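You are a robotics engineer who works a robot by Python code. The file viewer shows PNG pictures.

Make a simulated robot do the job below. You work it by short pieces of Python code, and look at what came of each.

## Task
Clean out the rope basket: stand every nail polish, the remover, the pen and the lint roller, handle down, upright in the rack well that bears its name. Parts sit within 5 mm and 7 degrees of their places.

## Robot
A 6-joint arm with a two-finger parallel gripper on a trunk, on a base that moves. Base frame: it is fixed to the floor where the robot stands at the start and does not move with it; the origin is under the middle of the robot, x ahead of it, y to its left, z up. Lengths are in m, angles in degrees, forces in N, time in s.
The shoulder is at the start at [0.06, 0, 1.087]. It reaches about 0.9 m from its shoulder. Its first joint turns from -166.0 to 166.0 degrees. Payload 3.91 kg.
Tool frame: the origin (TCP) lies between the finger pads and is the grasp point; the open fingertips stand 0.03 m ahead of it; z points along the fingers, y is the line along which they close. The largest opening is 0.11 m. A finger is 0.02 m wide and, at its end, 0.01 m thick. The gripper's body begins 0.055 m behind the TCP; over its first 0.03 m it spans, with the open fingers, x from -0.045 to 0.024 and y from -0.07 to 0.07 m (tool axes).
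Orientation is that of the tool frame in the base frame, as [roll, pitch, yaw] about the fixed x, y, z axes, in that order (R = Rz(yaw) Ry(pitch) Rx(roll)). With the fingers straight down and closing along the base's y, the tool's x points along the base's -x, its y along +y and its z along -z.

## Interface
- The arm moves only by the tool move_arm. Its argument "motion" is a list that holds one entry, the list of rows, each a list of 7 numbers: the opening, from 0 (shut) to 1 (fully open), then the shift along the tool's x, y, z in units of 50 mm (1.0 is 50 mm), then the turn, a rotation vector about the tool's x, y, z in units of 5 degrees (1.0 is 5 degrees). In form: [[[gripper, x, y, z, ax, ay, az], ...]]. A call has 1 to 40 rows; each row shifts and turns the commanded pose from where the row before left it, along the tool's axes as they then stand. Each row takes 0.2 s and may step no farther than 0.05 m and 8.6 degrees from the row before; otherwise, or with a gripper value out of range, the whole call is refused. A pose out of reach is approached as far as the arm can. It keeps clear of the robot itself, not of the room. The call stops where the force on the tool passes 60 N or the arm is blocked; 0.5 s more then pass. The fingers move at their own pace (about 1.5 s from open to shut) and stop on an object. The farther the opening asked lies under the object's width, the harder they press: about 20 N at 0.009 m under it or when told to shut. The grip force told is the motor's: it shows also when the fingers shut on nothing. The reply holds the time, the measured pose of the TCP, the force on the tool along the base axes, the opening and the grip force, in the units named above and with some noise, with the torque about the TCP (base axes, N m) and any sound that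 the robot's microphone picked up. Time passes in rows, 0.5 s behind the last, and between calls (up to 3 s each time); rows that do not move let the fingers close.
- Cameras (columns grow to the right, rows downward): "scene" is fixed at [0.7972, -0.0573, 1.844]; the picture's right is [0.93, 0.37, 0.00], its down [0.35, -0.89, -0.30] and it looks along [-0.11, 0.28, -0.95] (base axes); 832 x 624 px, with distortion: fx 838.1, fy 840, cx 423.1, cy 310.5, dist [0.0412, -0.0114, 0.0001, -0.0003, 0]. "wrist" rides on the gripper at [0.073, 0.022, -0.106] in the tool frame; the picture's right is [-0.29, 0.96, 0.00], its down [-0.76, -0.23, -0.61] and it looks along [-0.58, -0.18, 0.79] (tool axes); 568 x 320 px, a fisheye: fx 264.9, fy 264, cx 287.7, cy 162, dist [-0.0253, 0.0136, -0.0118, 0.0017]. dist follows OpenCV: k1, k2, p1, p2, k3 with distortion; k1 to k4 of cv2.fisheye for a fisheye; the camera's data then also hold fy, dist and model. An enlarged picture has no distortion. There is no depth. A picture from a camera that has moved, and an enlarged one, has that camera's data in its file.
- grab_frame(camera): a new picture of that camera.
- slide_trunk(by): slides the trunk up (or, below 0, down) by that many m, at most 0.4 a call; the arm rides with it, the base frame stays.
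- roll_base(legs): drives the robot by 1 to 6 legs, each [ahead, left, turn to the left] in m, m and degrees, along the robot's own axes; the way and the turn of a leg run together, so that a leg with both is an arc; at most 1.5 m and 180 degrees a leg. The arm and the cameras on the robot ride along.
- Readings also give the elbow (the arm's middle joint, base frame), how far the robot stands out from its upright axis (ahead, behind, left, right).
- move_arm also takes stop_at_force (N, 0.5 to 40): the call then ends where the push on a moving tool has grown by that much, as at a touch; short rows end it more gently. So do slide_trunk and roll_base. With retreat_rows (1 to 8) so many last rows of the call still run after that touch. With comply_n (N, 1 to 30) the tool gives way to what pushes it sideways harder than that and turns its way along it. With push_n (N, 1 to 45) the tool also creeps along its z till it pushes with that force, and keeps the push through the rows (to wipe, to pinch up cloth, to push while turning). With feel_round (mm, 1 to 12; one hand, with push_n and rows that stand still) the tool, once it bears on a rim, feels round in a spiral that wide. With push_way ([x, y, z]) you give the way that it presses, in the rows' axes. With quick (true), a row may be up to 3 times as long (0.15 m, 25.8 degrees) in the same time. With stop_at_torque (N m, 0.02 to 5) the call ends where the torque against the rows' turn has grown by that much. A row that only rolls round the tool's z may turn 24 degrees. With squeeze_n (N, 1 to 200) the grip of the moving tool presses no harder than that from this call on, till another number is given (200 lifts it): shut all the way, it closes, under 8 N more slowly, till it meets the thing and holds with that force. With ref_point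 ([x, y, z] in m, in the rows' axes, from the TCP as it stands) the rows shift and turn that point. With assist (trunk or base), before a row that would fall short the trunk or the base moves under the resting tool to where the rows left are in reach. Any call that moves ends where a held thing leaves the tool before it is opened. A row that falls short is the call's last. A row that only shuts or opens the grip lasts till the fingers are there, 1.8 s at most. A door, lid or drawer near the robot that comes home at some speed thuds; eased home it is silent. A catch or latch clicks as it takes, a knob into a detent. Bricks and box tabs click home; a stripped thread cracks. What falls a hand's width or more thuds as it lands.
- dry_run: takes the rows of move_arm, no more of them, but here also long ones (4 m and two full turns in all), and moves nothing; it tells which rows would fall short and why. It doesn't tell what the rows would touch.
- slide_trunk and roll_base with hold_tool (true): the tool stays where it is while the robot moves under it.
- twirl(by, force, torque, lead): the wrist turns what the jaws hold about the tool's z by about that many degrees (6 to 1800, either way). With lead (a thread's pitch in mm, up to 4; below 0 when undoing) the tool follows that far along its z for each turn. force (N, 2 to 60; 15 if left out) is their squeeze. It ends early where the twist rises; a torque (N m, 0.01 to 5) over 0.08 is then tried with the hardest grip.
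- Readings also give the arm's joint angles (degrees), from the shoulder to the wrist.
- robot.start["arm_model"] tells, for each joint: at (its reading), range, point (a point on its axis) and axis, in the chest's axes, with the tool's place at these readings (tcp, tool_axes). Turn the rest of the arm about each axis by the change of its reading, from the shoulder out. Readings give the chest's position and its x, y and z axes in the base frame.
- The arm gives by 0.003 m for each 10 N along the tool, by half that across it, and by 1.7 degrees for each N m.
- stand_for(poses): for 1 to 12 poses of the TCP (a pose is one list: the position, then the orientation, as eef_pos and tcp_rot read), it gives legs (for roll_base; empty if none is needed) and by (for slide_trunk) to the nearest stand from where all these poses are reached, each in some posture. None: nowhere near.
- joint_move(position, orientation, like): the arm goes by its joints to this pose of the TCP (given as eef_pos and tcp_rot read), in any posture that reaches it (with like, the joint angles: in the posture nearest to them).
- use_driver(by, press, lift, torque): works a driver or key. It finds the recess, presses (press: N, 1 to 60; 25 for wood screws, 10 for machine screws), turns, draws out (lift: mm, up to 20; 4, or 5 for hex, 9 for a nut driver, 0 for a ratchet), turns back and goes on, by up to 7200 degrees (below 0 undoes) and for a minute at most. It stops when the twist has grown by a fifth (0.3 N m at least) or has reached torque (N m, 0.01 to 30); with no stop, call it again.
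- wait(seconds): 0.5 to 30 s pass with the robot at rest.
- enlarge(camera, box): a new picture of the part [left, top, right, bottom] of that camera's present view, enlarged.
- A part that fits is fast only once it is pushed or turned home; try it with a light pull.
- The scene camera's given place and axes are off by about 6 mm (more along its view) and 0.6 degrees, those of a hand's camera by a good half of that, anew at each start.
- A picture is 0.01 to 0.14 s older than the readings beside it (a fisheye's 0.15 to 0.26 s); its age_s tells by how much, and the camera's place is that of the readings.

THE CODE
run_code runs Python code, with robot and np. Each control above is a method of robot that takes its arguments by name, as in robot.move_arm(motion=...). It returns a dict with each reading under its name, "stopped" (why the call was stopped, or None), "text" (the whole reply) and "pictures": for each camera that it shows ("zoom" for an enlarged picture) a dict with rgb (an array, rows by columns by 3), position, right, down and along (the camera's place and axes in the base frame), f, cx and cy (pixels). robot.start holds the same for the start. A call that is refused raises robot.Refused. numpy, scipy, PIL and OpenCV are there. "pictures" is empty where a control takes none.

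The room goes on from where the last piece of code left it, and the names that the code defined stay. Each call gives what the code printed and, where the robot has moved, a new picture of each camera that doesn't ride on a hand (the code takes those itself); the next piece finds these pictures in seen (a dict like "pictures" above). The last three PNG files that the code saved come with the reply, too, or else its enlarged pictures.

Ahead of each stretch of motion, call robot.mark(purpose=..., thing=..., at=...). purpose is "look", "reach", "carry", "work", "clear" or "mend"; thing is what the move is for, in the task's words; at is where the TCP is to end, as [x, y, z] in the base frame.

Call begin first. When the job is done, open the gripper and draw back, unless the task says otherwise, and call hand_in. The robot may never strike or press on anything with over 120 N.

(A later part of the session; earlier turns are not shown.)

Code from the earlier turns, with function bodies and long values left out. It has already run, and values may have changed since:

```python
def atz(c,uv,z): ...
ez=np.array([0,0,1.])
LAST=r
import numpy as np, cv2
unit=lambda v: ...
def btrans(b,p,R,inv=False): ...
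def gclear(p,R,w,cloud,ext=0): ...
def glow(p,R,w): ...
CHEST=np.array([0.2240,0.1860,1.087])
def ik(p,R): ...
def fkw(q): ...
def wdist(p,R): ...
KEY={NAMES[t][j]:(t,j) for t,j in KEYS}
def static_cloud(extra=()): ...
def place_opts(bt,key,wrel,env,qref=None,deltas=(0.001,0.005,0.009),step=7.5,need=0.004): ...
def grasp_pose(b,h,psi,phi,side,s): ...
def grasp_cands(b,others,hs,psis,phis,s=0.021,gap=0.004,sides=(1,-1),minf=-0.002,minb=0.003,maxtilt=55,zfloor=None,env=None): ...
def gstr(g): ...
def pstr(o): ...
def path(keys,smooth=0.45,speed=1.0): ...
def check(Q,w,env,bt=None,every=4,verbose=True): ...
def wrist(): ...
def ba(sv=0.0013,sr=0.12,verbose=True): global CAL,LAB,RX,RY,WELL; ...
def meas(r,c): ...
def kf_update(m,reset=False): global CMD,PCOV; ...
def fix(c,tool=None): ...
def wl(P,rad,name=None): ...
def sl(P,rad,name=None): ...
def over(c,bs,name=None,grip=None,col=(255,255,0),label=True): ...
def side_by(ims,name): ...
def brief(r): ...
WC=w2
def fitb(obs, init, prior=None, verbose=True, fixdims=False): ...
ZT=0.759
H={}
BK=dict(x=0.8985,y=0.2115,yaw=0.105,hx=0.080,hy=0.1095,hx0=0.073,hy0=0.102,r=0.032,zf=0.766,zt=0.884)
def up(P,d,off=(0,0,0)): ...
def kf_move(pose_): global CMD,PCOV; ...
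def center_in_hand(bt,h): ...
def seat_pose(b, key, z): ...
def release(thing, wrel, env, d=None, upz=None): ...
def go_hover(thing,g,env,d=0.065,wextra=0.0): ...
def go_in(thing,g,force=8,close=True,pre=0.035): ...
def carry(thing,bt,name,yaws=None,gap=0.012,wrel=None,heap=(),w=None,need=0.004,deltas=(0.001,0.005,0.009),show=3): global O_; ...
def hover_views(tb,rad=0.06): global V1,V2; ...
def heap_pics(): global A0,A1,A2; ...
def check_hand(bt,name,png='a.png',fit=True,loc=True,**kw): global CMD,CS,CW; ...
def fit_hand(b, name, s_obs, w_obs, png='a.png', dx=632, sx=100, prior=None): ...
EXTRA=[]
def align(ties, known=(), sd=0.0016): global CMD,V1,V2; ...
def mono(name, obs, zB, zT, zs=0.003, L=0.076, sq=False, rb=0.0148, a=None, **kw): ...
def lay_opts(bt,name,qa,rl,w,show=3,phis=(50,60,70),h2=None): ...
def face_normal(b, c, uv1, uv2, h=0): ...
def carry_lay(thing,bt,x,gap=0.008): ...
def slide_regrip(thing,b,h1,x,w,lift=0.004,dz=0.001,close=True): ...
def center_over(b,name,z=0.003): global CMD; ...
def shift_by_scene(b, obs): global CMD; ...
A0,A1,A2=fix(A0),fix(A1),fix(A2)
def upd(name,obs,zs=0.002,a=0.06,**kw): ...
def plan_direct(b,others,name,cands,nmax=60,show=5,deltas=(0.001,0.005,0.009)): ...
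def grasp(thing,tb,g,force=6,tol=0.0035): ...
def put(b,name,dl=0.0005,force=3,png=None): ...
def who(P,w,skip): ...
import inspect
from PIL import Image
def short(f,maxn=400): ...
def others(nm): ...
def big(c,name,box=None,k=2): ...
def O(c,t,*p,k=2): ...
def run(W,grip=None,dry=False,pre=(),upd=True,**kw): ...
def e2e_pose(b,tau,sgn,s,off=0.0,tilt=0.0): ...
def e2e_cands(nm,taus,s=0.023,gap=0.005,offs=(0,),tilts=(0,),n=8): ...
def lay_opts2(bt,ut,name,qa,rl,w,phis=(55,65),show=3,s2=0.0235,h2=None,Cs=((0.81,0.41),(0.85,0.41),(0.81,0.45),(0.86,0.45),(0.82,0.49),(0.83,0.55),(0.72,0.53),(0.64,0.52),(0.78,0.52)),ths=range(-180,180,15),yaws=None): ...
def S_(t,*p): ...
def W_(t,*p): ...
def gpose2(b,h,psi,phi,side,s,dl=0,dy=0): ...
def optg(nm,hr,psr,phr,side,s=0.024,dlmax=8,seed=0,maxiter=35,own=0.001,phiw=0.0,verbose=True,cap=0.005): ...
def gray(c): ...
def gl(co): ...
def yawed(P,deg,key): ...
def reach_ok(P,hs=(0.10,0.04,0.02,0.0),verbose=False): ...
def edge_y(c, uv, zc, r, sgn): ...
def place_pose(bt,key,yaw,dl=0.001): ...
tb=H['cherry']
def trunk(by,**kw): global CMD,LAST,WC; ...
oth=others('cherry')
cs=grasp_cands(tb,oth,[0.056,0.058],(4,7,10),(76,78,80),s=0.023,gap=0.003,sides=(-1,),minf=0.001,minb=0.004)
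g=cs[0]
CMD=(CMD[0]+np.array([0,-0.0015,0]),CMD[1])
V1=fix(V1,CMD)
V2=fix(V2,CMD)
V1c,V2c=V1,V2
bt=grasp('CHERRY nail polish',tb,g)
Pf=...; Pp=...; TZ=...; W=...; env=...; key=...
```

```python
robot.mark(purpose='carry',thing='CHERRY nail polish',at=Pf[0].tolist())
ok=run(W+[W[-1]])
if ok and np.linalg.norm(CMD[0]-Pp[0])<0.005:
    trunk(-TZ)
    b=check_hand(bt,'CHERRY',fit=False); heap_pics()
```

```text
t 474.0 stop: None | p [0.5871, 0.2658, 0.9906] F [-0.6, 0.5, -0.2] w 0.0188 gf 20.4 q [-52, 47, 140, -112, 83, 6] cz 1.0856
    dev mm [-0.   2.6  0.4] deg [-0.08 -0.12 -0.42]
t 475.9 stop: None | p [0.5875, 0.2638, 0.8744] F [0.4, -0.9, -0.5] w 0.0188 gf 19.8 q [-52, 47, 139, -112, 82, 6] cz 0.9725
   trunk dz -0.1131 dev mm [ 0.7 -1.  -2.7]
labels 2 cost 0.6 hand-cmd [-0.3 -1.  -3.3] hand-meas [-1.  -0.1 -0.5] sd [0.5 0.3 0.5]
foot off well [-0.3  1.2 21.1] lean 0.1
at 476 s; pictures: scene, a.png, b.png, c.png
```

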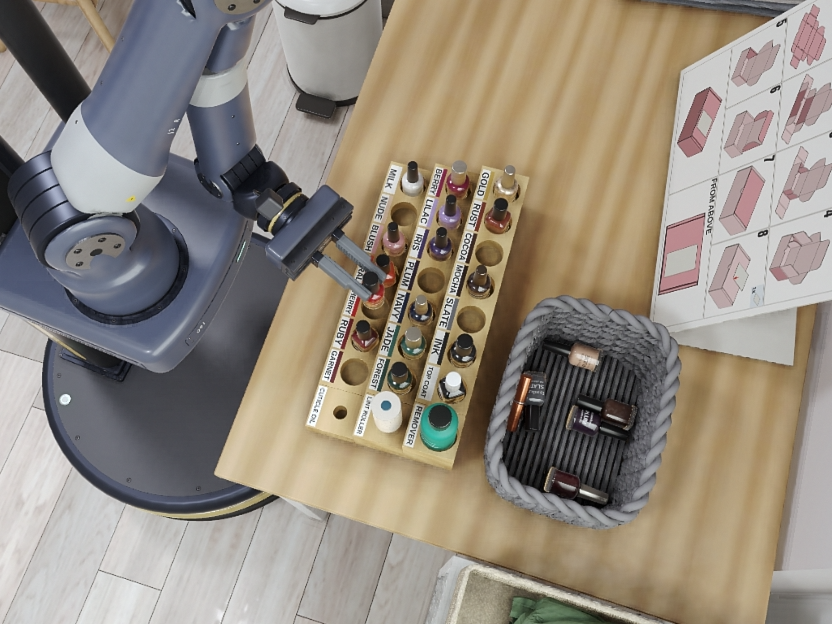

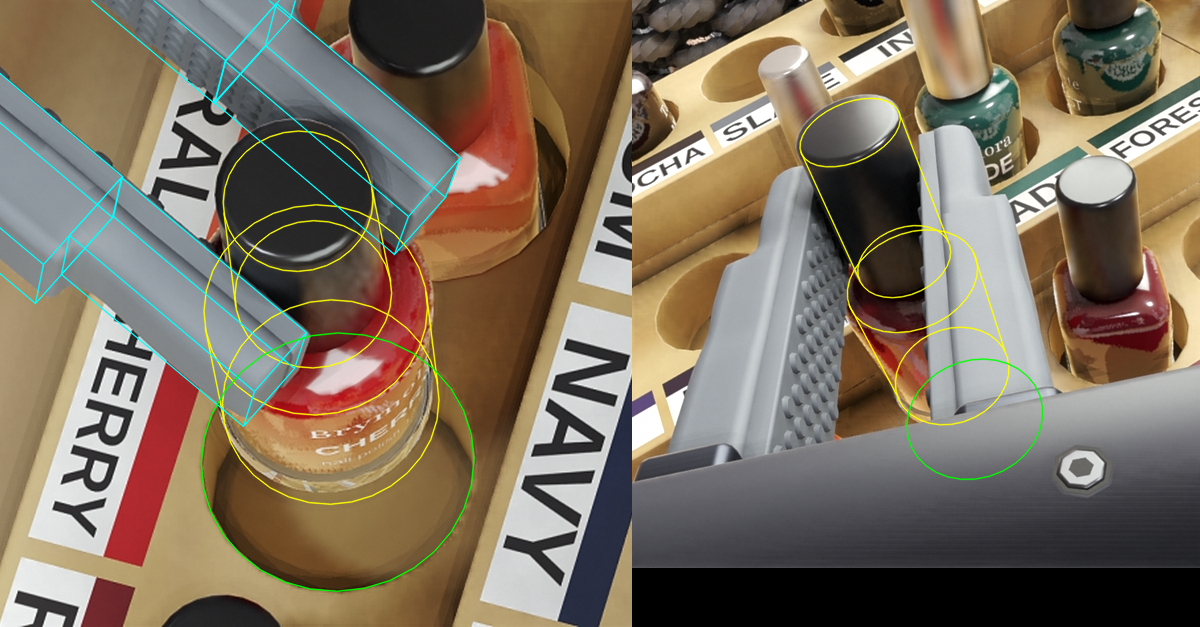

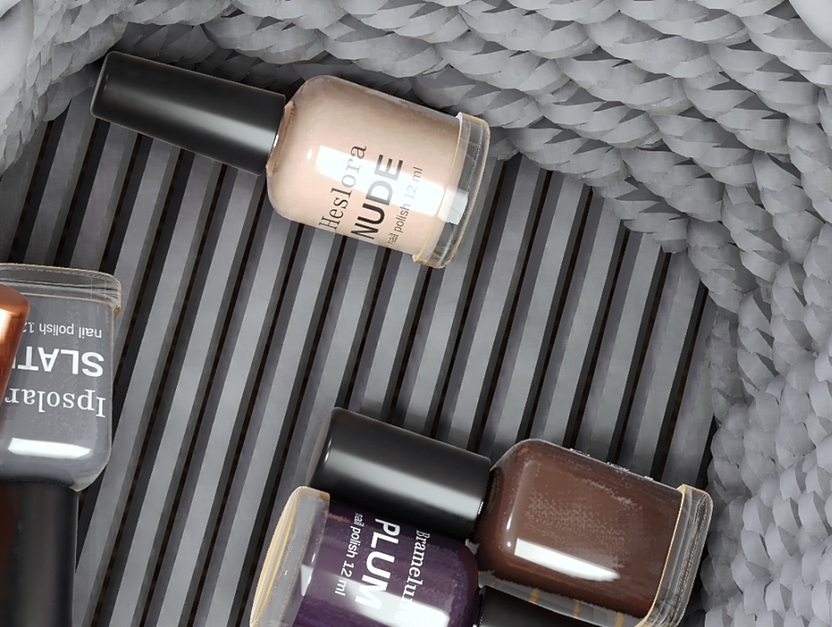

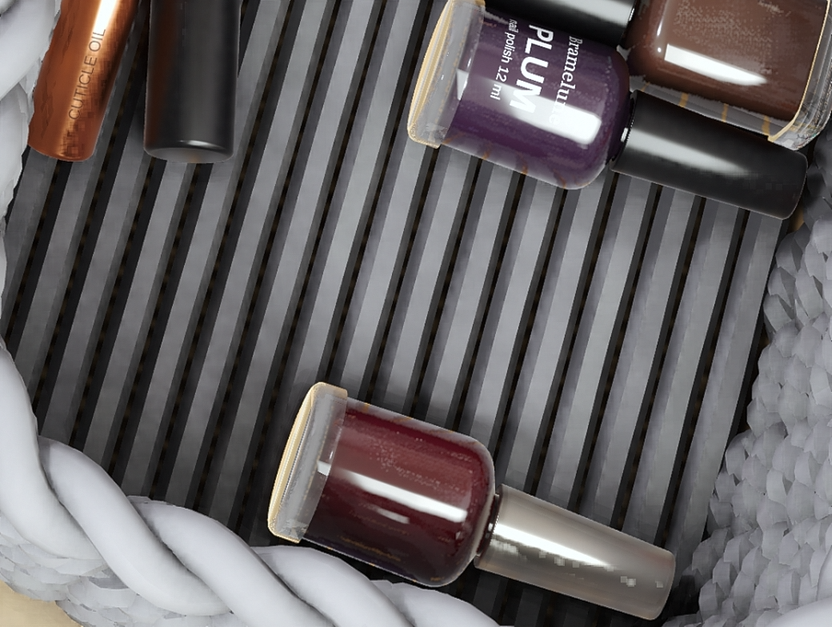

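```python
b=fit_hand(b,'CHERRY',[('c1a',(296,119),(374,188),(217,188),(296,262)),('b0a',(325,492),(252,464),(400,462),(434,392))],
   [('c1a',(799,146),(901,115),(855,96),(840,165)),('b0a',(915,415)),('bs',(880,375))],prior=dict(rb=0.0005,L=0.001))
Pf=seat_pose(b,key,-0.0175); print(np.round(np.array(gclear(*Pf,0.019,env))*1e3,1))
if run([up(Pf,0.02),Pf],dry=True):
    r=put(b,'CHERRY',dl=0.0005,png='b.png'); print(r[0])
```

```text
cherry B[0.6078 0.2574 0.8165] T[0.6075 0.2573 0.8904] elev90 L73.9 rb14.2 hb35.8 rc9.9/9.5 hc41.5 cost 4.5 sdB [0.4 0.3 1.2] sda [0.3 0.4]
foot off well [-0.9  1.8 23.3] lean 0.2
[ 9.4 15. ]
dry 2 every row is in reach
t 478.2 stop: None | p [0.5877, 0.2624, 0.8335] F [0.3, 0.3, 2.3] w 0.0188 gf 20.0 q [-51, 59, 136, -114, 86, 14] cz 0.9727
    dev mm [ 0.5 -0.1  0.6] deg [ 0.08 -0.24 -0.01]
foot [  0.    0.  -17.5]
True
at 478 s; pictures: scene, a.png, b.png
```

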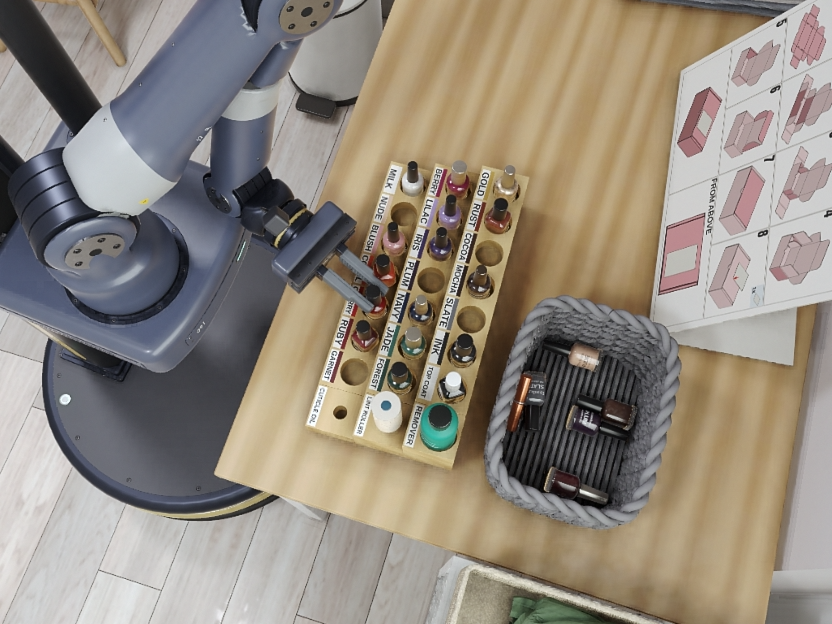

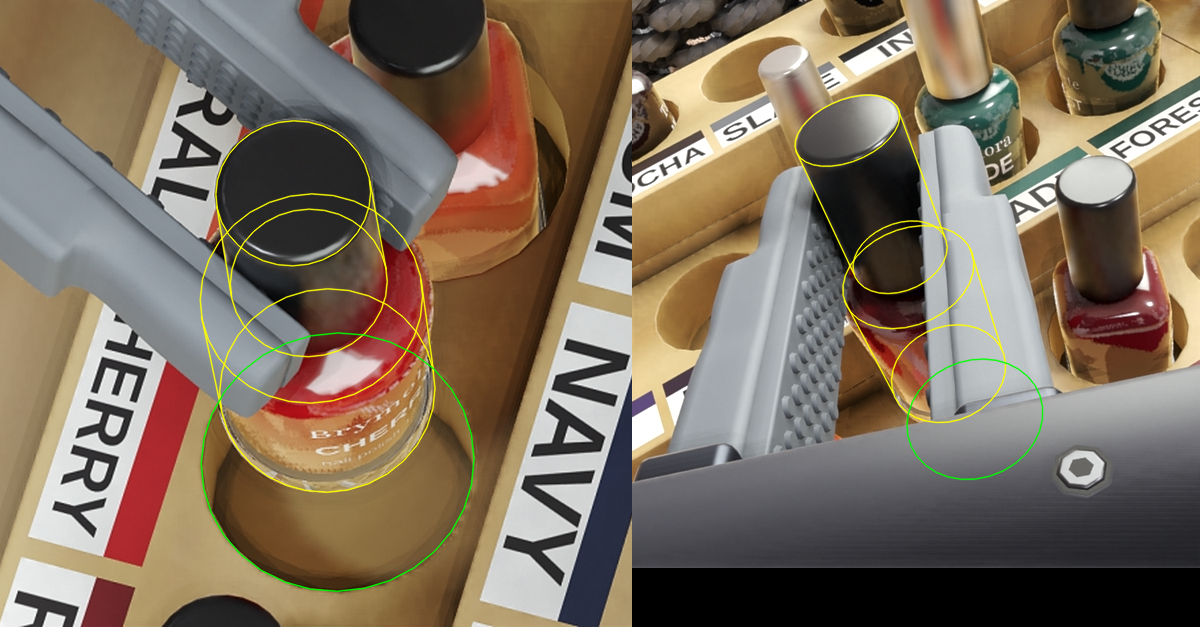

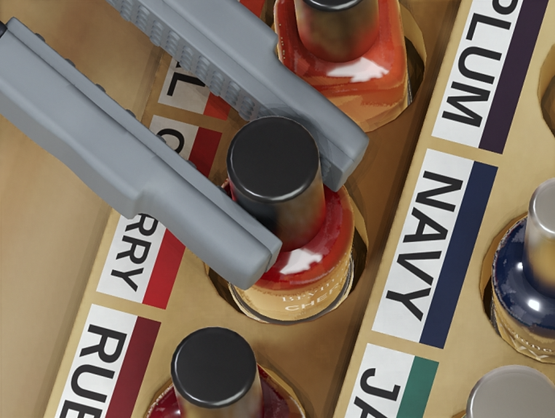

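```python
robot.mark(purpose='clear',thing='CHERRY nail polish',at=(CMD[0]+ez*0.114).tolist())
run([CMD],0.0275/0.11,upd=False)
if LAST['width']>0.025: trunk(0.114)
Sp=sl(np.array([0.84,0.215,0.79]),0.055)
side_by([Sp['rgb'][:,150:700],V1c['rgb'],V2c['rgb']],'a.png')
```

```text
t 479.4 stop: None | p [0.5894, 0.2613, 0.8352] F [0.1, 0.3, 0.3] w 0.0276 gf 0.1 q [-51, 59, 137, -114, 86, 14] cz 0.9726
    mean force: [0.28, 0.02, 0.71]
    dev mm [ 1.4 -1.5  1.8] deg [-0.17  0.12  0.08]
t 481.4 stop: None | p [0.589, 0.2619, 0.9474] F [0.3, -0.1, 0.5] w 0.0276 gf 0.0 q [-50, 59, 137, -114, 86, 14] cz 1.0857
   trunk dz 0.1131 dev mm [ 1.7 -0.7  1. ]
at 481 s; pictures: scene, a.png
```

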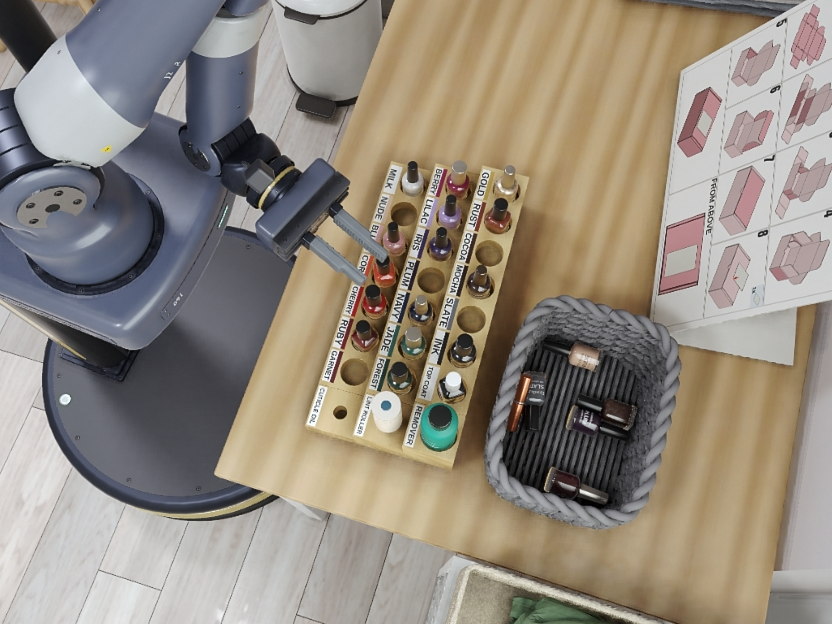

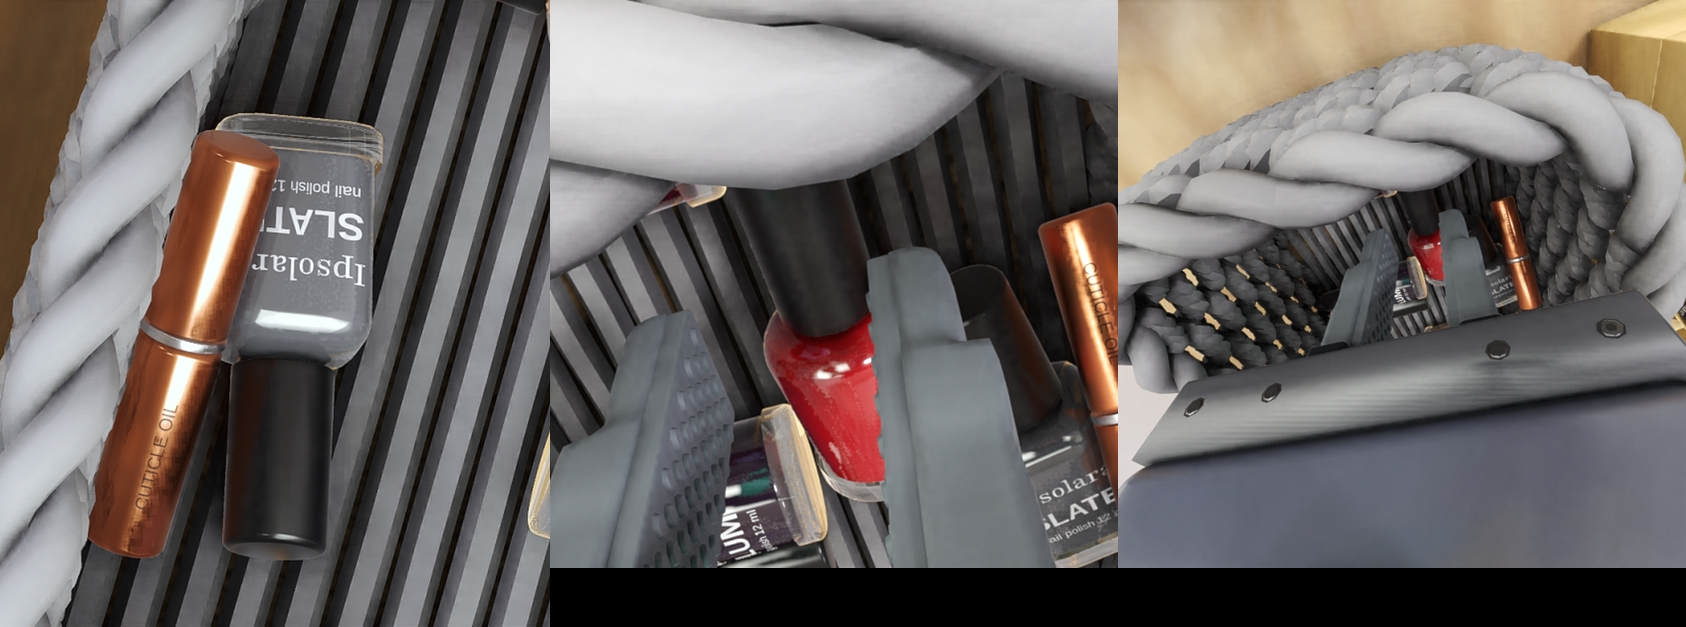

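```python
e=np.radians(36); T=atz(Sp,(387,151),0.816); a0=unit(np.array([-0.1,np.cos(e),np.sin(e)]))
pen=dict(H['pen'],B=T-a0*0.077,a=a0,L=0.077,hb=0.038,hc=0.040,rb=0.007,rc=0.0074,rc2=0.0074)
H['pen']=fitb([(Sp,'c1a',(345,142),(428,160),(380,131),(395,172)),(Sp,'c0',(290,323),(371,346)),(Sp,'b0a',(239,533),(315,548),(275,556)),(Sp,'bs',(270,390),(345,430)),(Sp,'cs',(315,230),(405,240)),
    (V1c,'b0',(489,226),(565,204)),(V1c,'bs',(535,390)),(V2c,'c0',(399,259))],pen,dict(L=0.01,hb=0.0001,a=0.3,hc=0.006,B=0.02))
H['slate']=fitb([(Sp,'b0',(366,132),(532,145)),(Sp,'c0',(380,365),(484,370)),(Sp,'c1',(374,542),(476,545))],H['slate'],dict(z=(0.7795,0.0007),a=0.02,L=0.003))
upd('garnet',[(A2,'c1',(676,553),(659,619)),(A2,'c0',(503,485),(477,567)),(A2,'b0',(316,383),(270,531))],zs=0.0005,a=0.03)
over(Sp,list(H.values()),'a.png')
for side in (1,-1):
    optg('slate',(0.054,0.072),(-45,45),(60,110),side,dlmax=3)
    optg('slate',(0.01,0.03),(-45,45),(60,120),side,dlmax=3)
    optg('plum',(0.006,0.03),(-45,45),(60,130),side,dlmax=3)
    optg('garnet',(0.05,0.07),(-10,45),(80,125),side,dlmax=3); optg('garnet',(0.008,0.03),(-10,45),(60,125),side,dlmax=3)
    optg('nude',(0.045,0.07),(-45,45),(80,130),side,dlmax=3)
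```

```text
pen B[0.8302 0.174  0.7723] T[0.8245 0.2325 0.819 ] elev38 L75.1 rb7.4 hb38.0 rc7.2/7.4 hc39.8 cost 5.5 sdB [0.4 0.8 1.9] sda [0.5 2.8]
slate B[0.8349 0.2498 0.7795] T[0.8548 0.1803 0.7796] elev0 L72.4 rb14.8 hb38.0 rc9.0/8.7 hc41.4 cost 0.8 sdB [0.6 0.9 0.8] sda [0.6 1.1]
garnet B[0.8939 0.1303 0.7802] T[0.9694 0.1338 0.7794] elev-1 L75.6 rb15.0 hb36.0 rc8.3/6.5 hc39.9 cost 0.5 sdB [0.8 0.5 0.7] sda [0.6 1.7]
slate h71 psi20 phi86 side1 dl0 dy0.7 w18.2 | oth -0.3 wall 12.0 body 7.0 own -0.3 floor 1.6 [-1. 83. 32. -2. 85. 75.] {'pen': -0.3}
slate h25 psi23 phi74 side1 dl-2 dy2.7 w29.6 | oth -3.1 wall 1.2 body 8.6 own -2.7 floor -4.1 [-1. 87. 25.  9. 94. 74.] {'plum': 6.3, 'pen': -3.1}
plum h18 psi8 phi85 side1 dl0 dy0.5 w40.7 | oth -3.0 wall 15.0 body 8.8 own 5.1 floor 4.1 [-6. 82. 32. -8. 72.  5.] {'cocoa': -3.0}
garnet h51 psi22 phi97 side1 dl-0 dy-0.2 w20.0 | oth 15.0 wall 4.3 body 3.8 own 1.7 floor 0.7 [ -3.  80.  39. -26.  57.  12.] {}
garnet h29 psi21 phi89 side1 dl-1 dy0.0 w31.6 | oth 15.0 wall 0.7 body 4.1 own 0.7 floor -0.3 [ -3.  82.  35. -23.  67.   9.] {}
nude h57 psi26 phi97 side1 dl-1 dy0.9 w19.1 | oth 7.3 wall 0.9 body 5.0 own 1.0 floor 0.3 [ -1.  76.  50.  28.  67. 161.] {'slate': 7.3}
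slate h71 psi22 phi93 side-1 dl-0 dy-0.9 w18.5 | oth -0.4 wall 11.7 body 7.2 own -0.4 floor 0.9 [  -3.   84.   31.   -8.   86. -102.] {'pen': -0.4}
slate h29 psi27 phi89 side-1 dl1 dy-2.5 w29.7 | oth -2.5 wall 1.9 body 10.5 own -2.5 floor -3.4 [  -6.   88.   23.   -4.   96. -100.] {'plum': 6.7, 'pen': -2.5}
plum h19 psi-9 phi107 side-1 dl-0 dy0.8 w40.6 | oth -3.0 wall 15.0 body 15.0 own 4.5 floor 1.5 [  1.  70.  60.  17.  36. 165.] {'cocoa': -3.0}
garnet h51 psi23 phi97 side-1 dl-2 dy0.3 w19.3 | oth 15.0 wall 4.8 body 5.1 own 1.6 floor 0.5 [  -3.   80.   40.  -28.   56. -165.] {}
garnet h9 psi20 phi96 side-1 dl-1 dy-0.0 w31.7 | oth 15.0 wall 1.2 body 3.4 own 0.8 floor -0.3 [  -3.   74.   52.  -26.   51. -165.] {}
nude h54 psi26 phi97 side-1 dl1 dy-0.1 w17.6 | oth 9.4 wall 0.9 body 4.3 own 0.9 floor 1.0 [ -2.  77.  48.  27.  68. -18.] {}
at 481 s; pictures: a.png
```

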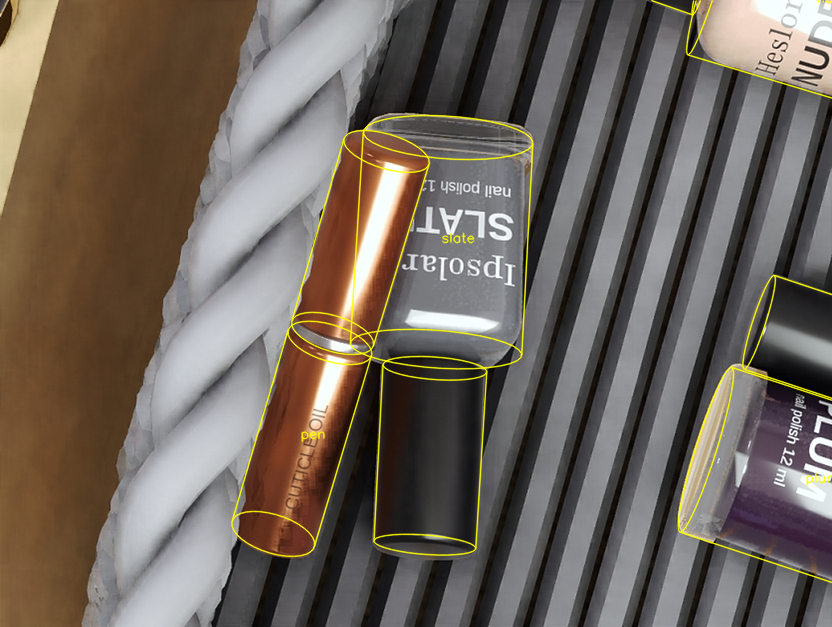

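```python
env=static_cloud()
tb=H['slate']
for h in (0.064,0.070):
  for phi in (70,76,82,88):
    p,R=grasp_pose(tb,h,10,phi,-1,0.0235); bt=btrans(tb,p,R,inv=True)
    os_=place_opts(bt,KEY['SLATE'],0.025,env,step=5,need=0.003,deltas=(0.001,))
    print('slate',h,phi,[pstr(o) for o in os_[:1]],[ (psi,who(grasp_pose(tb,h,psi,phi,-1,0.0235),0.021,'slate')) for psi in (12,20)])
tb=H['garnet']
for phi in (84,90,96):
    p,R=grasp_pose(tb,0.053,23,phi,-1,0.0235); bt=btrans(tb,p,R,inv=True)
    print('garnet',phi,who((p,R),0.02,'garnet'),np.round(ik(p,R)))
    for yaw in (-20,0,20,30,40,50):
        P=place_pose(bt,KEY['GARNET'],yaw); q=ik(*P); print('   ',yaw,np.round(np.array(gclear(*P,0.024,env))*1e3,1),np.round(q),round(wdist(*P),3),round((glow(*P,0.024)[1]-ZT)*1e3))
```

```text
slate 0.064 70 ['yaw-20 dl1 df7.4 db15.0 wd0.30 q[-32, 58, 117, -126, 66, -5] sc12.5'] [(12, ({'pen': -4.4}, array([  9.1, -16. ]))), (20, ({'pen': -3.6}, array([  9.7, -17. ])))]
slate 0.064 76 ['yaw-20 dl1 df7.4 db12.3 wd0.29 q[-33, 62, 116, -126, 75, -2] sc12.5'] [(12, ({'pen': -4.4}, array([  8.7, -13.2]))), (20, ({'pen': -4.2}, array([  9.6, -15.9])))]
slate 0.064 82 ['yaw-10 dl1 df10.0 db7.2 wd0.26 q[-28, 67, 119, -142, 87, 4] sc9.9'] [(12, ({'pen': -4.4}, array([ 8.5, -6.6]))), (20, ({'pen': -4.4}, array([ 9. , -8.4])))]
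slate 0.064 88 [] [(12, ({'pen': -4.4}, array([ 8.5, -5.1]))), (20, ({'pen': -4.4}, array([ 8.5, -0. ])))]
slate 0.07 70 ['yaw-20 dl1 df8.0 db15.0 wd0.30 q[-32, 56, 117, -126, 66, -6] sc12.5'] [(12, ({'pen': -2.2}, array([ 10.3, -12.7]))), (20, ({'pen': -2.1}, array([ 10.9, -14.7])))]
slate 0.07 76 ['yaw-20 dl1 df7.7 db15.0 wd0.29 q[-33, 61, 116, -126, 74, -3] sc12.5'] [(12, ({'pen': -2.2}, array([  9.9, -12.2]))), (20, ({'pen': -2.3}, array([ 10.8, -14.4])))]
slate 0.07 82 ['yaw-20 dl1 df7.6 db9.3 wd0.29 q[-34, 65, 115, -126, 82, 0] sc12.0'] [(12, ({'pen': -2.2}, array([ 9.7, -6.1]))), (20, ({'pen': -2.4}, array([10.2, -8. ])))]
slate 0.07 88 ['yaw-10 dl1 df10.4 db5.3 wd0.26 q[-29, 71, 117, -142, 94, 5] sc8.7'] [(12, ({'pen': -2.7}, array([ 9.6, -5.1]))), (20, ({'pen': -2.4}, array([ 9.6, -1.1])))]
garnet 84 ({}, array([ 3.7, -3.8])) [  -3.   94.    9.  -23.   85. -175.]
    -20 [ 5.5 15. ] [ -25.   93.  125. -131.  111.   28.] 0.134 34
    0 [14. 15.] [ 11.  97. 127. 166. 127. -10.] 0.11 34
    20 [13.1 15. ] [ 39.  90. 123. 120. 101. -28.] 0.157 34
    30 [11.1 15. ] [ 44.  85. 119. 107.  91. -24.] 0.193 34
    40 [ 7.6 15. ] [ 46.  82. 114.  95.  85. -17.] 0.232 34
    50 [ 5.5 15. ] [ 46.  80. 109.  85.  83.  -9.] 0.272 34
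garnet 90 ({}, array([4.1, 0.9])) [  -4.   86.   26.  -24.   71. -171.]
    -20 [ 5.6 13.1] [ -26.   97.  122. -128.  116.   29.] 0.133 24
    0 [13.9 15. ] [ 11. 101. 123. 164. 133. -11.] 0.108 24
    20 [13. 15.] [ 39.  94. 120. 116. 106. -30.] 0.156 24
    30 [10.1 14.3] [ 44.  90. 116. 104.  96. -25.] 0.193 24
    40 [ 6.7 11. ] [ 46.  86. 111.  93.  91. -17.] 0.232 24
    50 [ 5.2 11. ] [ 46.  84. 106.  84.  89. -10.] 0.272 24
garnet 96 ({}, array([4.5, 3.1])) [  -3.   81.   37.  -27.   59. -168.]
    -20 [5.2 5. ] [ -25.  100.  118. -125.  121.   30.] 0.134 -4
    0 [13. 15.] [ 11. 104. 119. 163. 138. -11.] 0.11 -4
    20 [12.1 15. ] [ 39.  97. 116. 113. 111. -30.] 0.157 -4
    30 [9.1 7.6] [ 44.  93. 112. 102. 102. -25.] 0.193 -4
    40 [5.9 2.4] [ 46.  90. 108.  92.  97. -18.] 0.232 -4
    50 [5.1 1.6] [ 46.  88. 103.  83.  95. -11.] 0.272 -4
at 481 s; pictures: none, as the robot has not moved
```

```python
import inspect
for k,v in H.items():
    print(k,{kk:(np.round(vv,4).tolist() if isinstance(vv,(np.ndarray,float)) else vv) for kk,vv in v.items()})
print(BK)
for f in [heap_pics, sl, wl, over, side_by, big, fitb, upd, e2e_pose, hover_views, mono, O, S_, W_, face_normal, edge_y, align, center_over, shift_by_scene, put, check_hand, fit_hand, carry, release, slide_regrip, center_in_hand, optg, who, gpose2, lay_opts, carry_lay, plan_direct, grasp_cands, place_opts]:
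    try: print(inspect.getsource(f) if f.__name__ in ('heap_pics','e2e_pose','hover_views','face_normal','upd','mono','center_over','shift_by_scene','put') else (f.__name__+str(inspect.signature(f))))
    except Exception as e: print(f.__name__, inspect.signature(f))
heap_pics()
```

```text
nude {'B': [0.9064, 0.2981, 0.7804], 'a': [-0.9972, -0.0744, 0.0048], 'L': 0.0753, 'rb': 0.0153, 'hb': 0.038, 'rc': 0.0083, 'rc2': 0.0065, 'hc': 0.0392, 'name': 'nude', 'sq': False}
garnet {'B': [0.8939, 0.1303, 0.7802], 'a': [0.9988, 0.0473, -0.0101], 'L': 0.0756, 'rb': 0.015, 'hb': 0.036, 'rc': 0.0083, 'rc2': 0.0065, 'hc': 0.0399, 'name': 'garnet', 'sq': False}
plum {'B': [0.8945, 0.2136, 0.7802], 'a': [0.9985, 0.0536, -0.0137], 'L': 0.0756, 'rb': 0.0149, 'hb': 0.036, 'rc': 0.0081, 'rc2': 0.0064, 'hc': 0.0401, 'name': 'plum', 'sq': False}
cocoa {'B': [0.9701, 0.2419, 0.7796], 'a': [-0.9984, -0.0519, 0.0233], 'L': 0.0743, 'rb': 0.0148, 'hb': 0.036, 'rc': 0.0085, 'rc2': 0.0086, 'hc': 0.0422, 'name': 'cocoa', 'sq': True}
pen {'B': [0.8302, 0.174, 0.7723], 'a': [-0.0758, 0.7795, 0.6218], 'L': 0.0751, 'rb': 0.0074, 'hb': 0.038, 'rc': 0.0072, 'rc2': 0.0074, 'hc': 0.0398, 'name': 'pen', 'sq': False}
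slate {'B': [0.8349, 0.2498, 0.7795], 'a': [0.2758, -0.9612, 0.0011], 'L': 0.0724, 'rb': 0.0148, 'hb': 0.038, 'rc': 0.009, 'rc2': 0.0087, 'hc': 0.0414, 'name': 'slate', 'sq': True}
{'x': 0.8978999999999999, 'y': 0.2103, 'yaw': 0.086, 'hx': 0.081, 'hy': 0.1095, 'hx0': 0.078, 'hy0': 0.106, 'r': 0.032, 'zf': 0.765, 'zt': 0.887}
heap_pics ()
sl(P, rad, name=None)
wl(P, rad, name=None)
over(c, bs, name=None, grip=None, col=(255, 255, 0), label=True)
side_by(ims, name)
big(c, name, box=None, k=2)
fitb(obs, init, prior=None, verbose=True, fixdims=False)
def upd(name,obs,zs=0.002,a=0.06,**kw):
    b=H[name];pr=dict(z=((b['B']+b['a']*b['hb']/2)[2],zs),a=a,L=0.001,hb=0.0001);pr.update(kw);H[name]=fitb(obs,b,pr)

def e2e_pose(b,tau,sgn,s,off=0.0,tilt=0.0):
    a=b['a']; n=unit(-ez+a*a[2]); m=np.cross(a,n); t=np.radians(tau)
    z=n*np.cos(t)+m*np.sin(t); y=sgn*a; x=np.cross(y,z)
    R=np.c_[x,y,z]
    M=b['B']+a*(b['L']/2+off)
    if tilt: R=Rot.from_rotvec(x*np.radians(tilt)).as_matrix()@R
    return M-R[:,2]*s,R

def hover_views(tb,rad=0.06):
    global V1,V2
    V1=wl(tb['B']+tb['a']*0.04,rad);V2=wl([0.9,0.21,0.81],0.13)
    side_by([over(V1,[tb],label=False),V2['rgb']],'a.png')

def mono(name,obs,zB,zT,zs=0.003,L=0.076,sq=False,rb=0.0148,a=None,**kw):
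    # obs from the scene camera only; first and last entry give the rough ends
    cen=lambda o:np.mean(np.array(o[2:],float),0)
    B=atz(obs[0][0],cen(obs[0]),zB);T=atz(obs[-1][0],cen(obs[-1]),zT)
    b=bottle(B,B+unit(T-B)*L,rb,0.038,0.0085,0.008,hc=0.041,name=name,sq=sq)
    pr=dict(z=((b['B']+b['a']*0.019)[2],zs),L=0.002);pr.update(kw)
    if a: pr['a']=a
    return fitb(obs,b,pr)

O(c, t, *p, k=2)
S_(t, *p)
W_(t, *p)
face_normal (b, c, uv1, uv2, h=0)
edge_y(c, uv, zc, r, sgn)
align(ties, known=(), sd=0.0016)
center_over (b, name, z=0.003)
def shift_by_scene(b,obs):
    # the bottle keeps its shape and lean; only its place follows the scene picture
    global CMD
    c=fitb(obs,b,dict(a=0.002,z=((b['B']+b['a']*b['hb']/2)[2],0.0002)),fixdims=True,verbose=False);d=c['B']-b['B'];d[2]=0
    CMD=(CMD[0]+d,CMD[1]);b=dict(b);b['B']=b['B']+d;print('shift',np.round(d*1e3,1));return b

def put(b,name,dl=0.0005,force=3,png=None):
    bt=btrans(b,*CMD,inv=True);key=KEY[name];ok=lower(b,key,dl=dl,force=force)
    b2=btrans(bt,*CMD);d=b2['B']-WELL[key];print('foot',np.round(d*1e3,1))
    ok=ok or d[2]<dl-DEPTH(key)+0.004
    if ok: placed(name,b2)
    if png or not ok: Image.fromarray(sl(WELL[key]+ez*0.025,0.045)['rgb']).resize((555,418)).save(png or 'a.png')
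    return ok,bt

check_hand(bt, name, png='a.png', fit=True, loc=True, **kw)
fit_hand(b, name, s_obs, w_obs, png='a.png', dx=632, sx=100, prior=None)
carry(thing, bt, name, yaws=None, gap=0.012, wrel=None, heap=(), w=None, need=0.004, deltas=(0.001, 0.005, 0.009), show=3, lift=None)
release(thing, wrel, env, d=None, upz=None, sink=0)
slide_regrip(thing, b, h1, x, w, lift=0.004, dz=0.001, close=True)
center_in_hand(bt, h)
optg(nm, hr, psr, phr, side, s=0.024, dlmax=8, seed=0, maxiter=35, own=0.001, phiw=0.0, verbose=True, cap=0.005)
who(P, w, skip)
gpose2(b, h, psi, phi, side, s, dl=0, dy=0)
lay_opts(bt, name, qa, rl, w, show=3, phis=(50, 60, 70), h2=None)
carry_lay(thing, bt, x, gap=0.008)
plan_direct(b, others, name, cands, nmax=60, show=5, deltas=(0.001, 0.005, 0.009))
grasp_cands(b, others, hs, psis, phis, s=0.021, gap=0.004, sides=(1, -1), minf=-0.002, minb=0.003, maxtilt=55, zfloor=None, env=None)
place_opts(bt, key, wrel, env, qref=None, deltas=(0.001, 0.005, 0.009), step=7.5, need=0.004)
at 481 s; pictures: b.png, c.png
```

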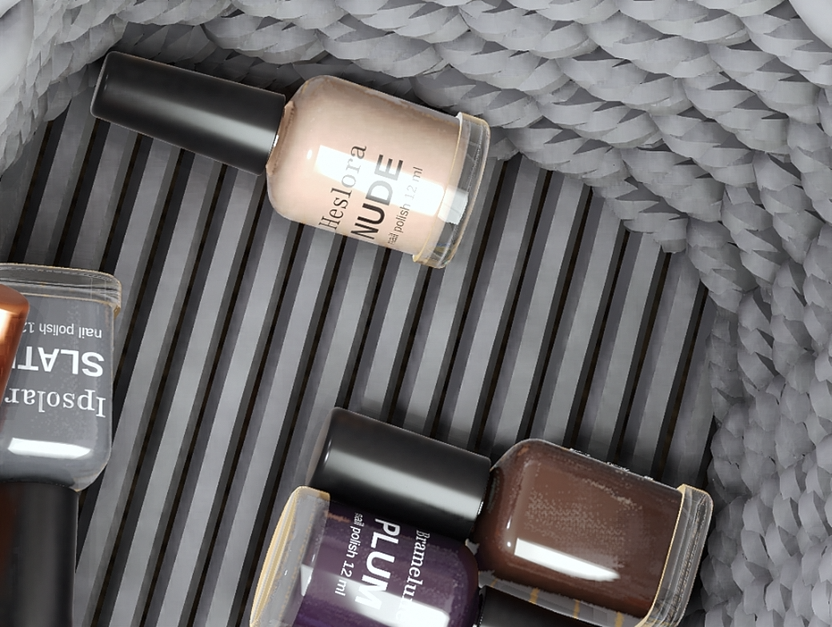

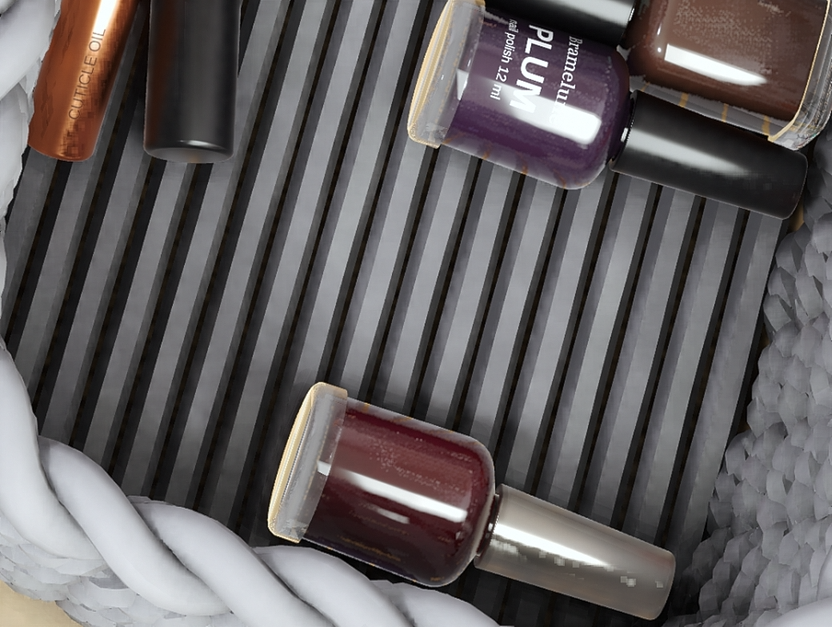

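```python
S=robot.grab_frame(camera='scene')['pictures']['scene']
Image.fromarray(S['rgb']).save('a.png')
C1=sl([0.85,0.21,0.79],0.06)
Image.fromarray(C1['rgb']).save('b.png')
Image.fromarray(over(C1,[H['slate'],H['pen']])).save('c.png')
print(C1['rgb'].shape)
print({k:np.round(v,3).tolist() for k,v in WELL.items() if k in [KEY[n] for n in ('SLATE','GARNET','PEN','PLUM','COCOA','NUDE')]})
```

```text
(627, 832, 3)
{(0, 1): [0.594, 0.392, 0.793], (0, 6): [0.618, 0.164, 0.793], (0, 7): [0.622, 0.11, 0.793], (1, 3): [0.667, 0.308, 0.819], (2, 2): [0.726, 0.36, 0.845], (2, 4): [0.736, 0.269, 0.845]}
at 481 s; pictures: a.png, b.png, c.png
```

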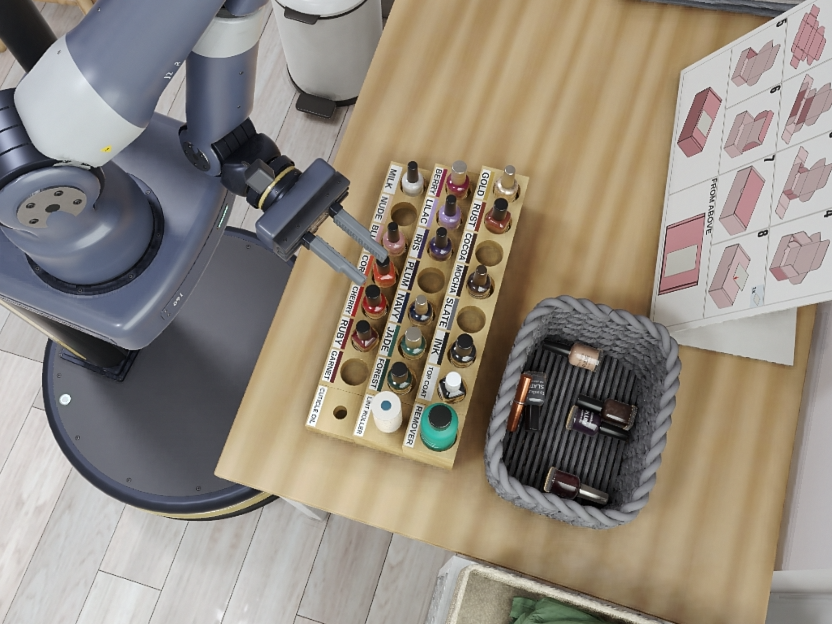

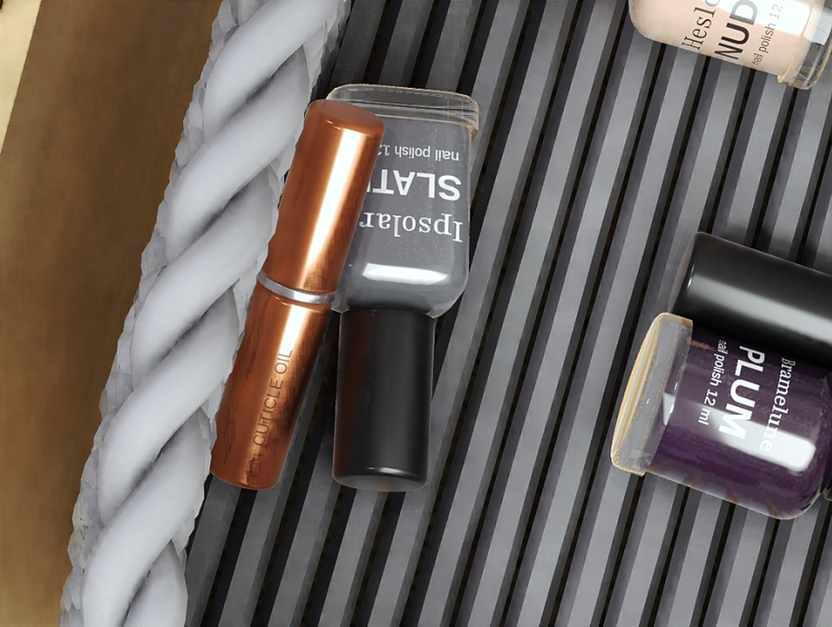

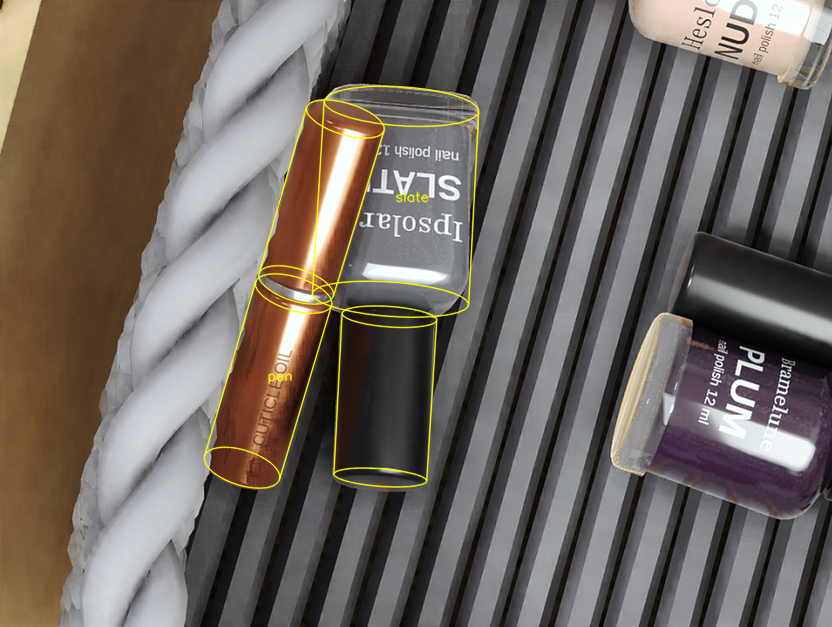

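```python
gs=e2e_cands('slate',range(-30,31,5),s=0.024,gap=0.005)
print(np.round(LAST['q']) if 'q' in LAST else LAST.keys())
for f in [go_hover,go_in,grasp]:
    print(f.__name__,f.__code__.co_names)
```

```text
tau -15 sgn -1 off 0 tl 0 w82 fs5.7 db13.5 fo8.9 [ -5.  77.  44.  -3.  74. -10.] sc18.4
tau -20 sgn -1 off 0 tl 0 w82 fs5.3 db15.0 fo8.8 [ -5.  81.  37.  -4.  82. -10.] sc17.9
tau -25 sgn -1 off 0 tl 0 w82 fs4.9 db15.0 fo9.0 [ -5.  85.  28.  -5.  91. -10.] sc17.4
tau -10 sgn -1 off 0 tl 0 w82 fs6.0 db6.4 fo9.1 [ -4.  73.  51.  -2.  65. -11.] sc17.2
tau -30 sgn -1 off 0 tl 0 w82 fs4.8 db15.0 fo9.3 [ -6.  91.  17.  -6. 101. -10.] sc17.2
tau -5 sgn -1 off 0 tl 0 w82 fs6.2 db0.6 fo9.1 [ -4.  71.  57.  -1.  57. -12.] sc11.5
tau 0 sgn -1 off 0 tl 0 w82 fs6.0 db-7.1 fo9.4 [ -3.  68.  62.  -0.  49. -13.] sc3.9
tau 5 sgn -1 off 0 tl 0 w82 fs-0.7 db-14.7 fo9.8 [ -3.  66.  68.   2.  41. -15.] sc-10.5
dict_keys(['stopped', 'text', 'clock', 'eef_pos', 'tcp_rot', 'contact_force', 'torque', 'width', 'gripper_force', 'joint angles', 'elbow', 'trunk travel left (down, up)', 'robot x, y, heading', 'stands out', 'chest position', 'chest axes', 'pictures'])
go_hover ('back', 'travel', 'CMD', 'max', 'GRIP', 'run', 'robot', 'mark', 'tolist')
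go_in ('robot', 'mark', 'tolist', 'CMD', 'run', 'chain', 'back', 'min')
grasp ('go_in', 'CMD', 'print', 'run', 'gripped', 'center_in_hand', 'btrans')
at 481 s; pictures: none, as the robot has not moved
```

```python
g=gs[0]; tb=H['slate']
bt=btrans(tb,g['p'],g['R'],True); ut=g['R'].T@np.cross(ez,tb['a'])
Xs=lay_opts2(bt,ut,'SLATE',g['q'],0.0143,0.075,phis=(50,60,70),show=6)
print(LAST['joint angles'],EXTRA)
```

```text
lay 9.2 (0.78, 0.52) -60 [-34.  84.  28.   1.  82.   3.] phi2 50 1 [-18.  82.  44.  42.  70.  57.] yaw-15 dl1 df9.1 db15.0 wd0.31 q[-25, 46, 117, -128, 38, 162] sc12.5
lay 9.1 (0.78, 0.52) -45 [-35.  84.  29.  -3.  82.  -9.] phi2 50 1 [-20.  89.  27.  36.  85.  54.] yaw-15 dl1 df9.1 db15.0 wd0.31 q[-25, 46, 117, -128, 38, 162] sc12.5
lay 9.1 (0.72, 0.53) -15 [-42.  75.  49.  -9.  68. -29.] phi2 50 -1 [ -27.   94.   16.   26.  101. -140.] yaw-90 dl1 df6.3 db15.0 wd0.52 q[-30, 61, 74, -43, 80, -39] sc12.5
lay 8.9 (0.81, 0.45) -15 [-31.  79.  40. -11.  72. -40.] phi2 70 -1 [ -21.   88.   23.   12.   86. -147.] yaw-15 dl1 df9.4 db14.5 wd0.28 q[-30, 59, 119, -135, 68, -2] sc12.3
lay 8.8 (0.72, 0.53) -15 [-42.  75.  49.  -9.  68. -29.] phi2 50 1 [-27.  94.  16.  26. 101.  40.] yaw-15 dl1 df9.1 db15.0 wd0.31 q[-25, 46, 117, -128, 38, 162] sc12.5
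lay 8.8 (0.86, 0.45) 165 [-21.  74.  51.  17.  47. 115.] phi2 70 -1 [-32.  70.  62. -25.  36.  65.] yaw-15 dl1 df9.4 db14.5 wd0.28 q[-30, 59, 119, -135, 68, -2] sc12.3
[-50.5, 58.7, 0.0, 136.6, -114.3, 86.0, 13.8] []
at 481 s; pictures: none, as the robot has not moved
```

```python
go_hover('nail polish SLATE',g,static_cloud(list(H.values())),d=0.06)
print(LAST['stopped'],np.round(LAST['eef_pos'],4),LAST['width'])
hover_views(tb,0.06)
Image.fromarray(over(V1,[H['slate'],H['pen']],label=False)).save('b.png')
```

```text
rows 24 clear finger 9.8@0.91 body 15.0@0.00 held 15.0@0.00 arm 61.6@0.31 badq 5
dry 24 every row is in reach
t 486.9 stop: None | p [0.8676, 0.2229, 0.8602] F [0.0, 0.6, 0.0] w 0.0823 gf 0.1 q [-5, 73, 40, -3, 82, -11] cz 1.0839
    dev mm [ 2.   1.7 -0.7] deg [0.13 0.18 0.42]
None [0.8676 0.2229 0.8602] 0.0823
at 487 s; pictures: scene, a.png, b.png
```

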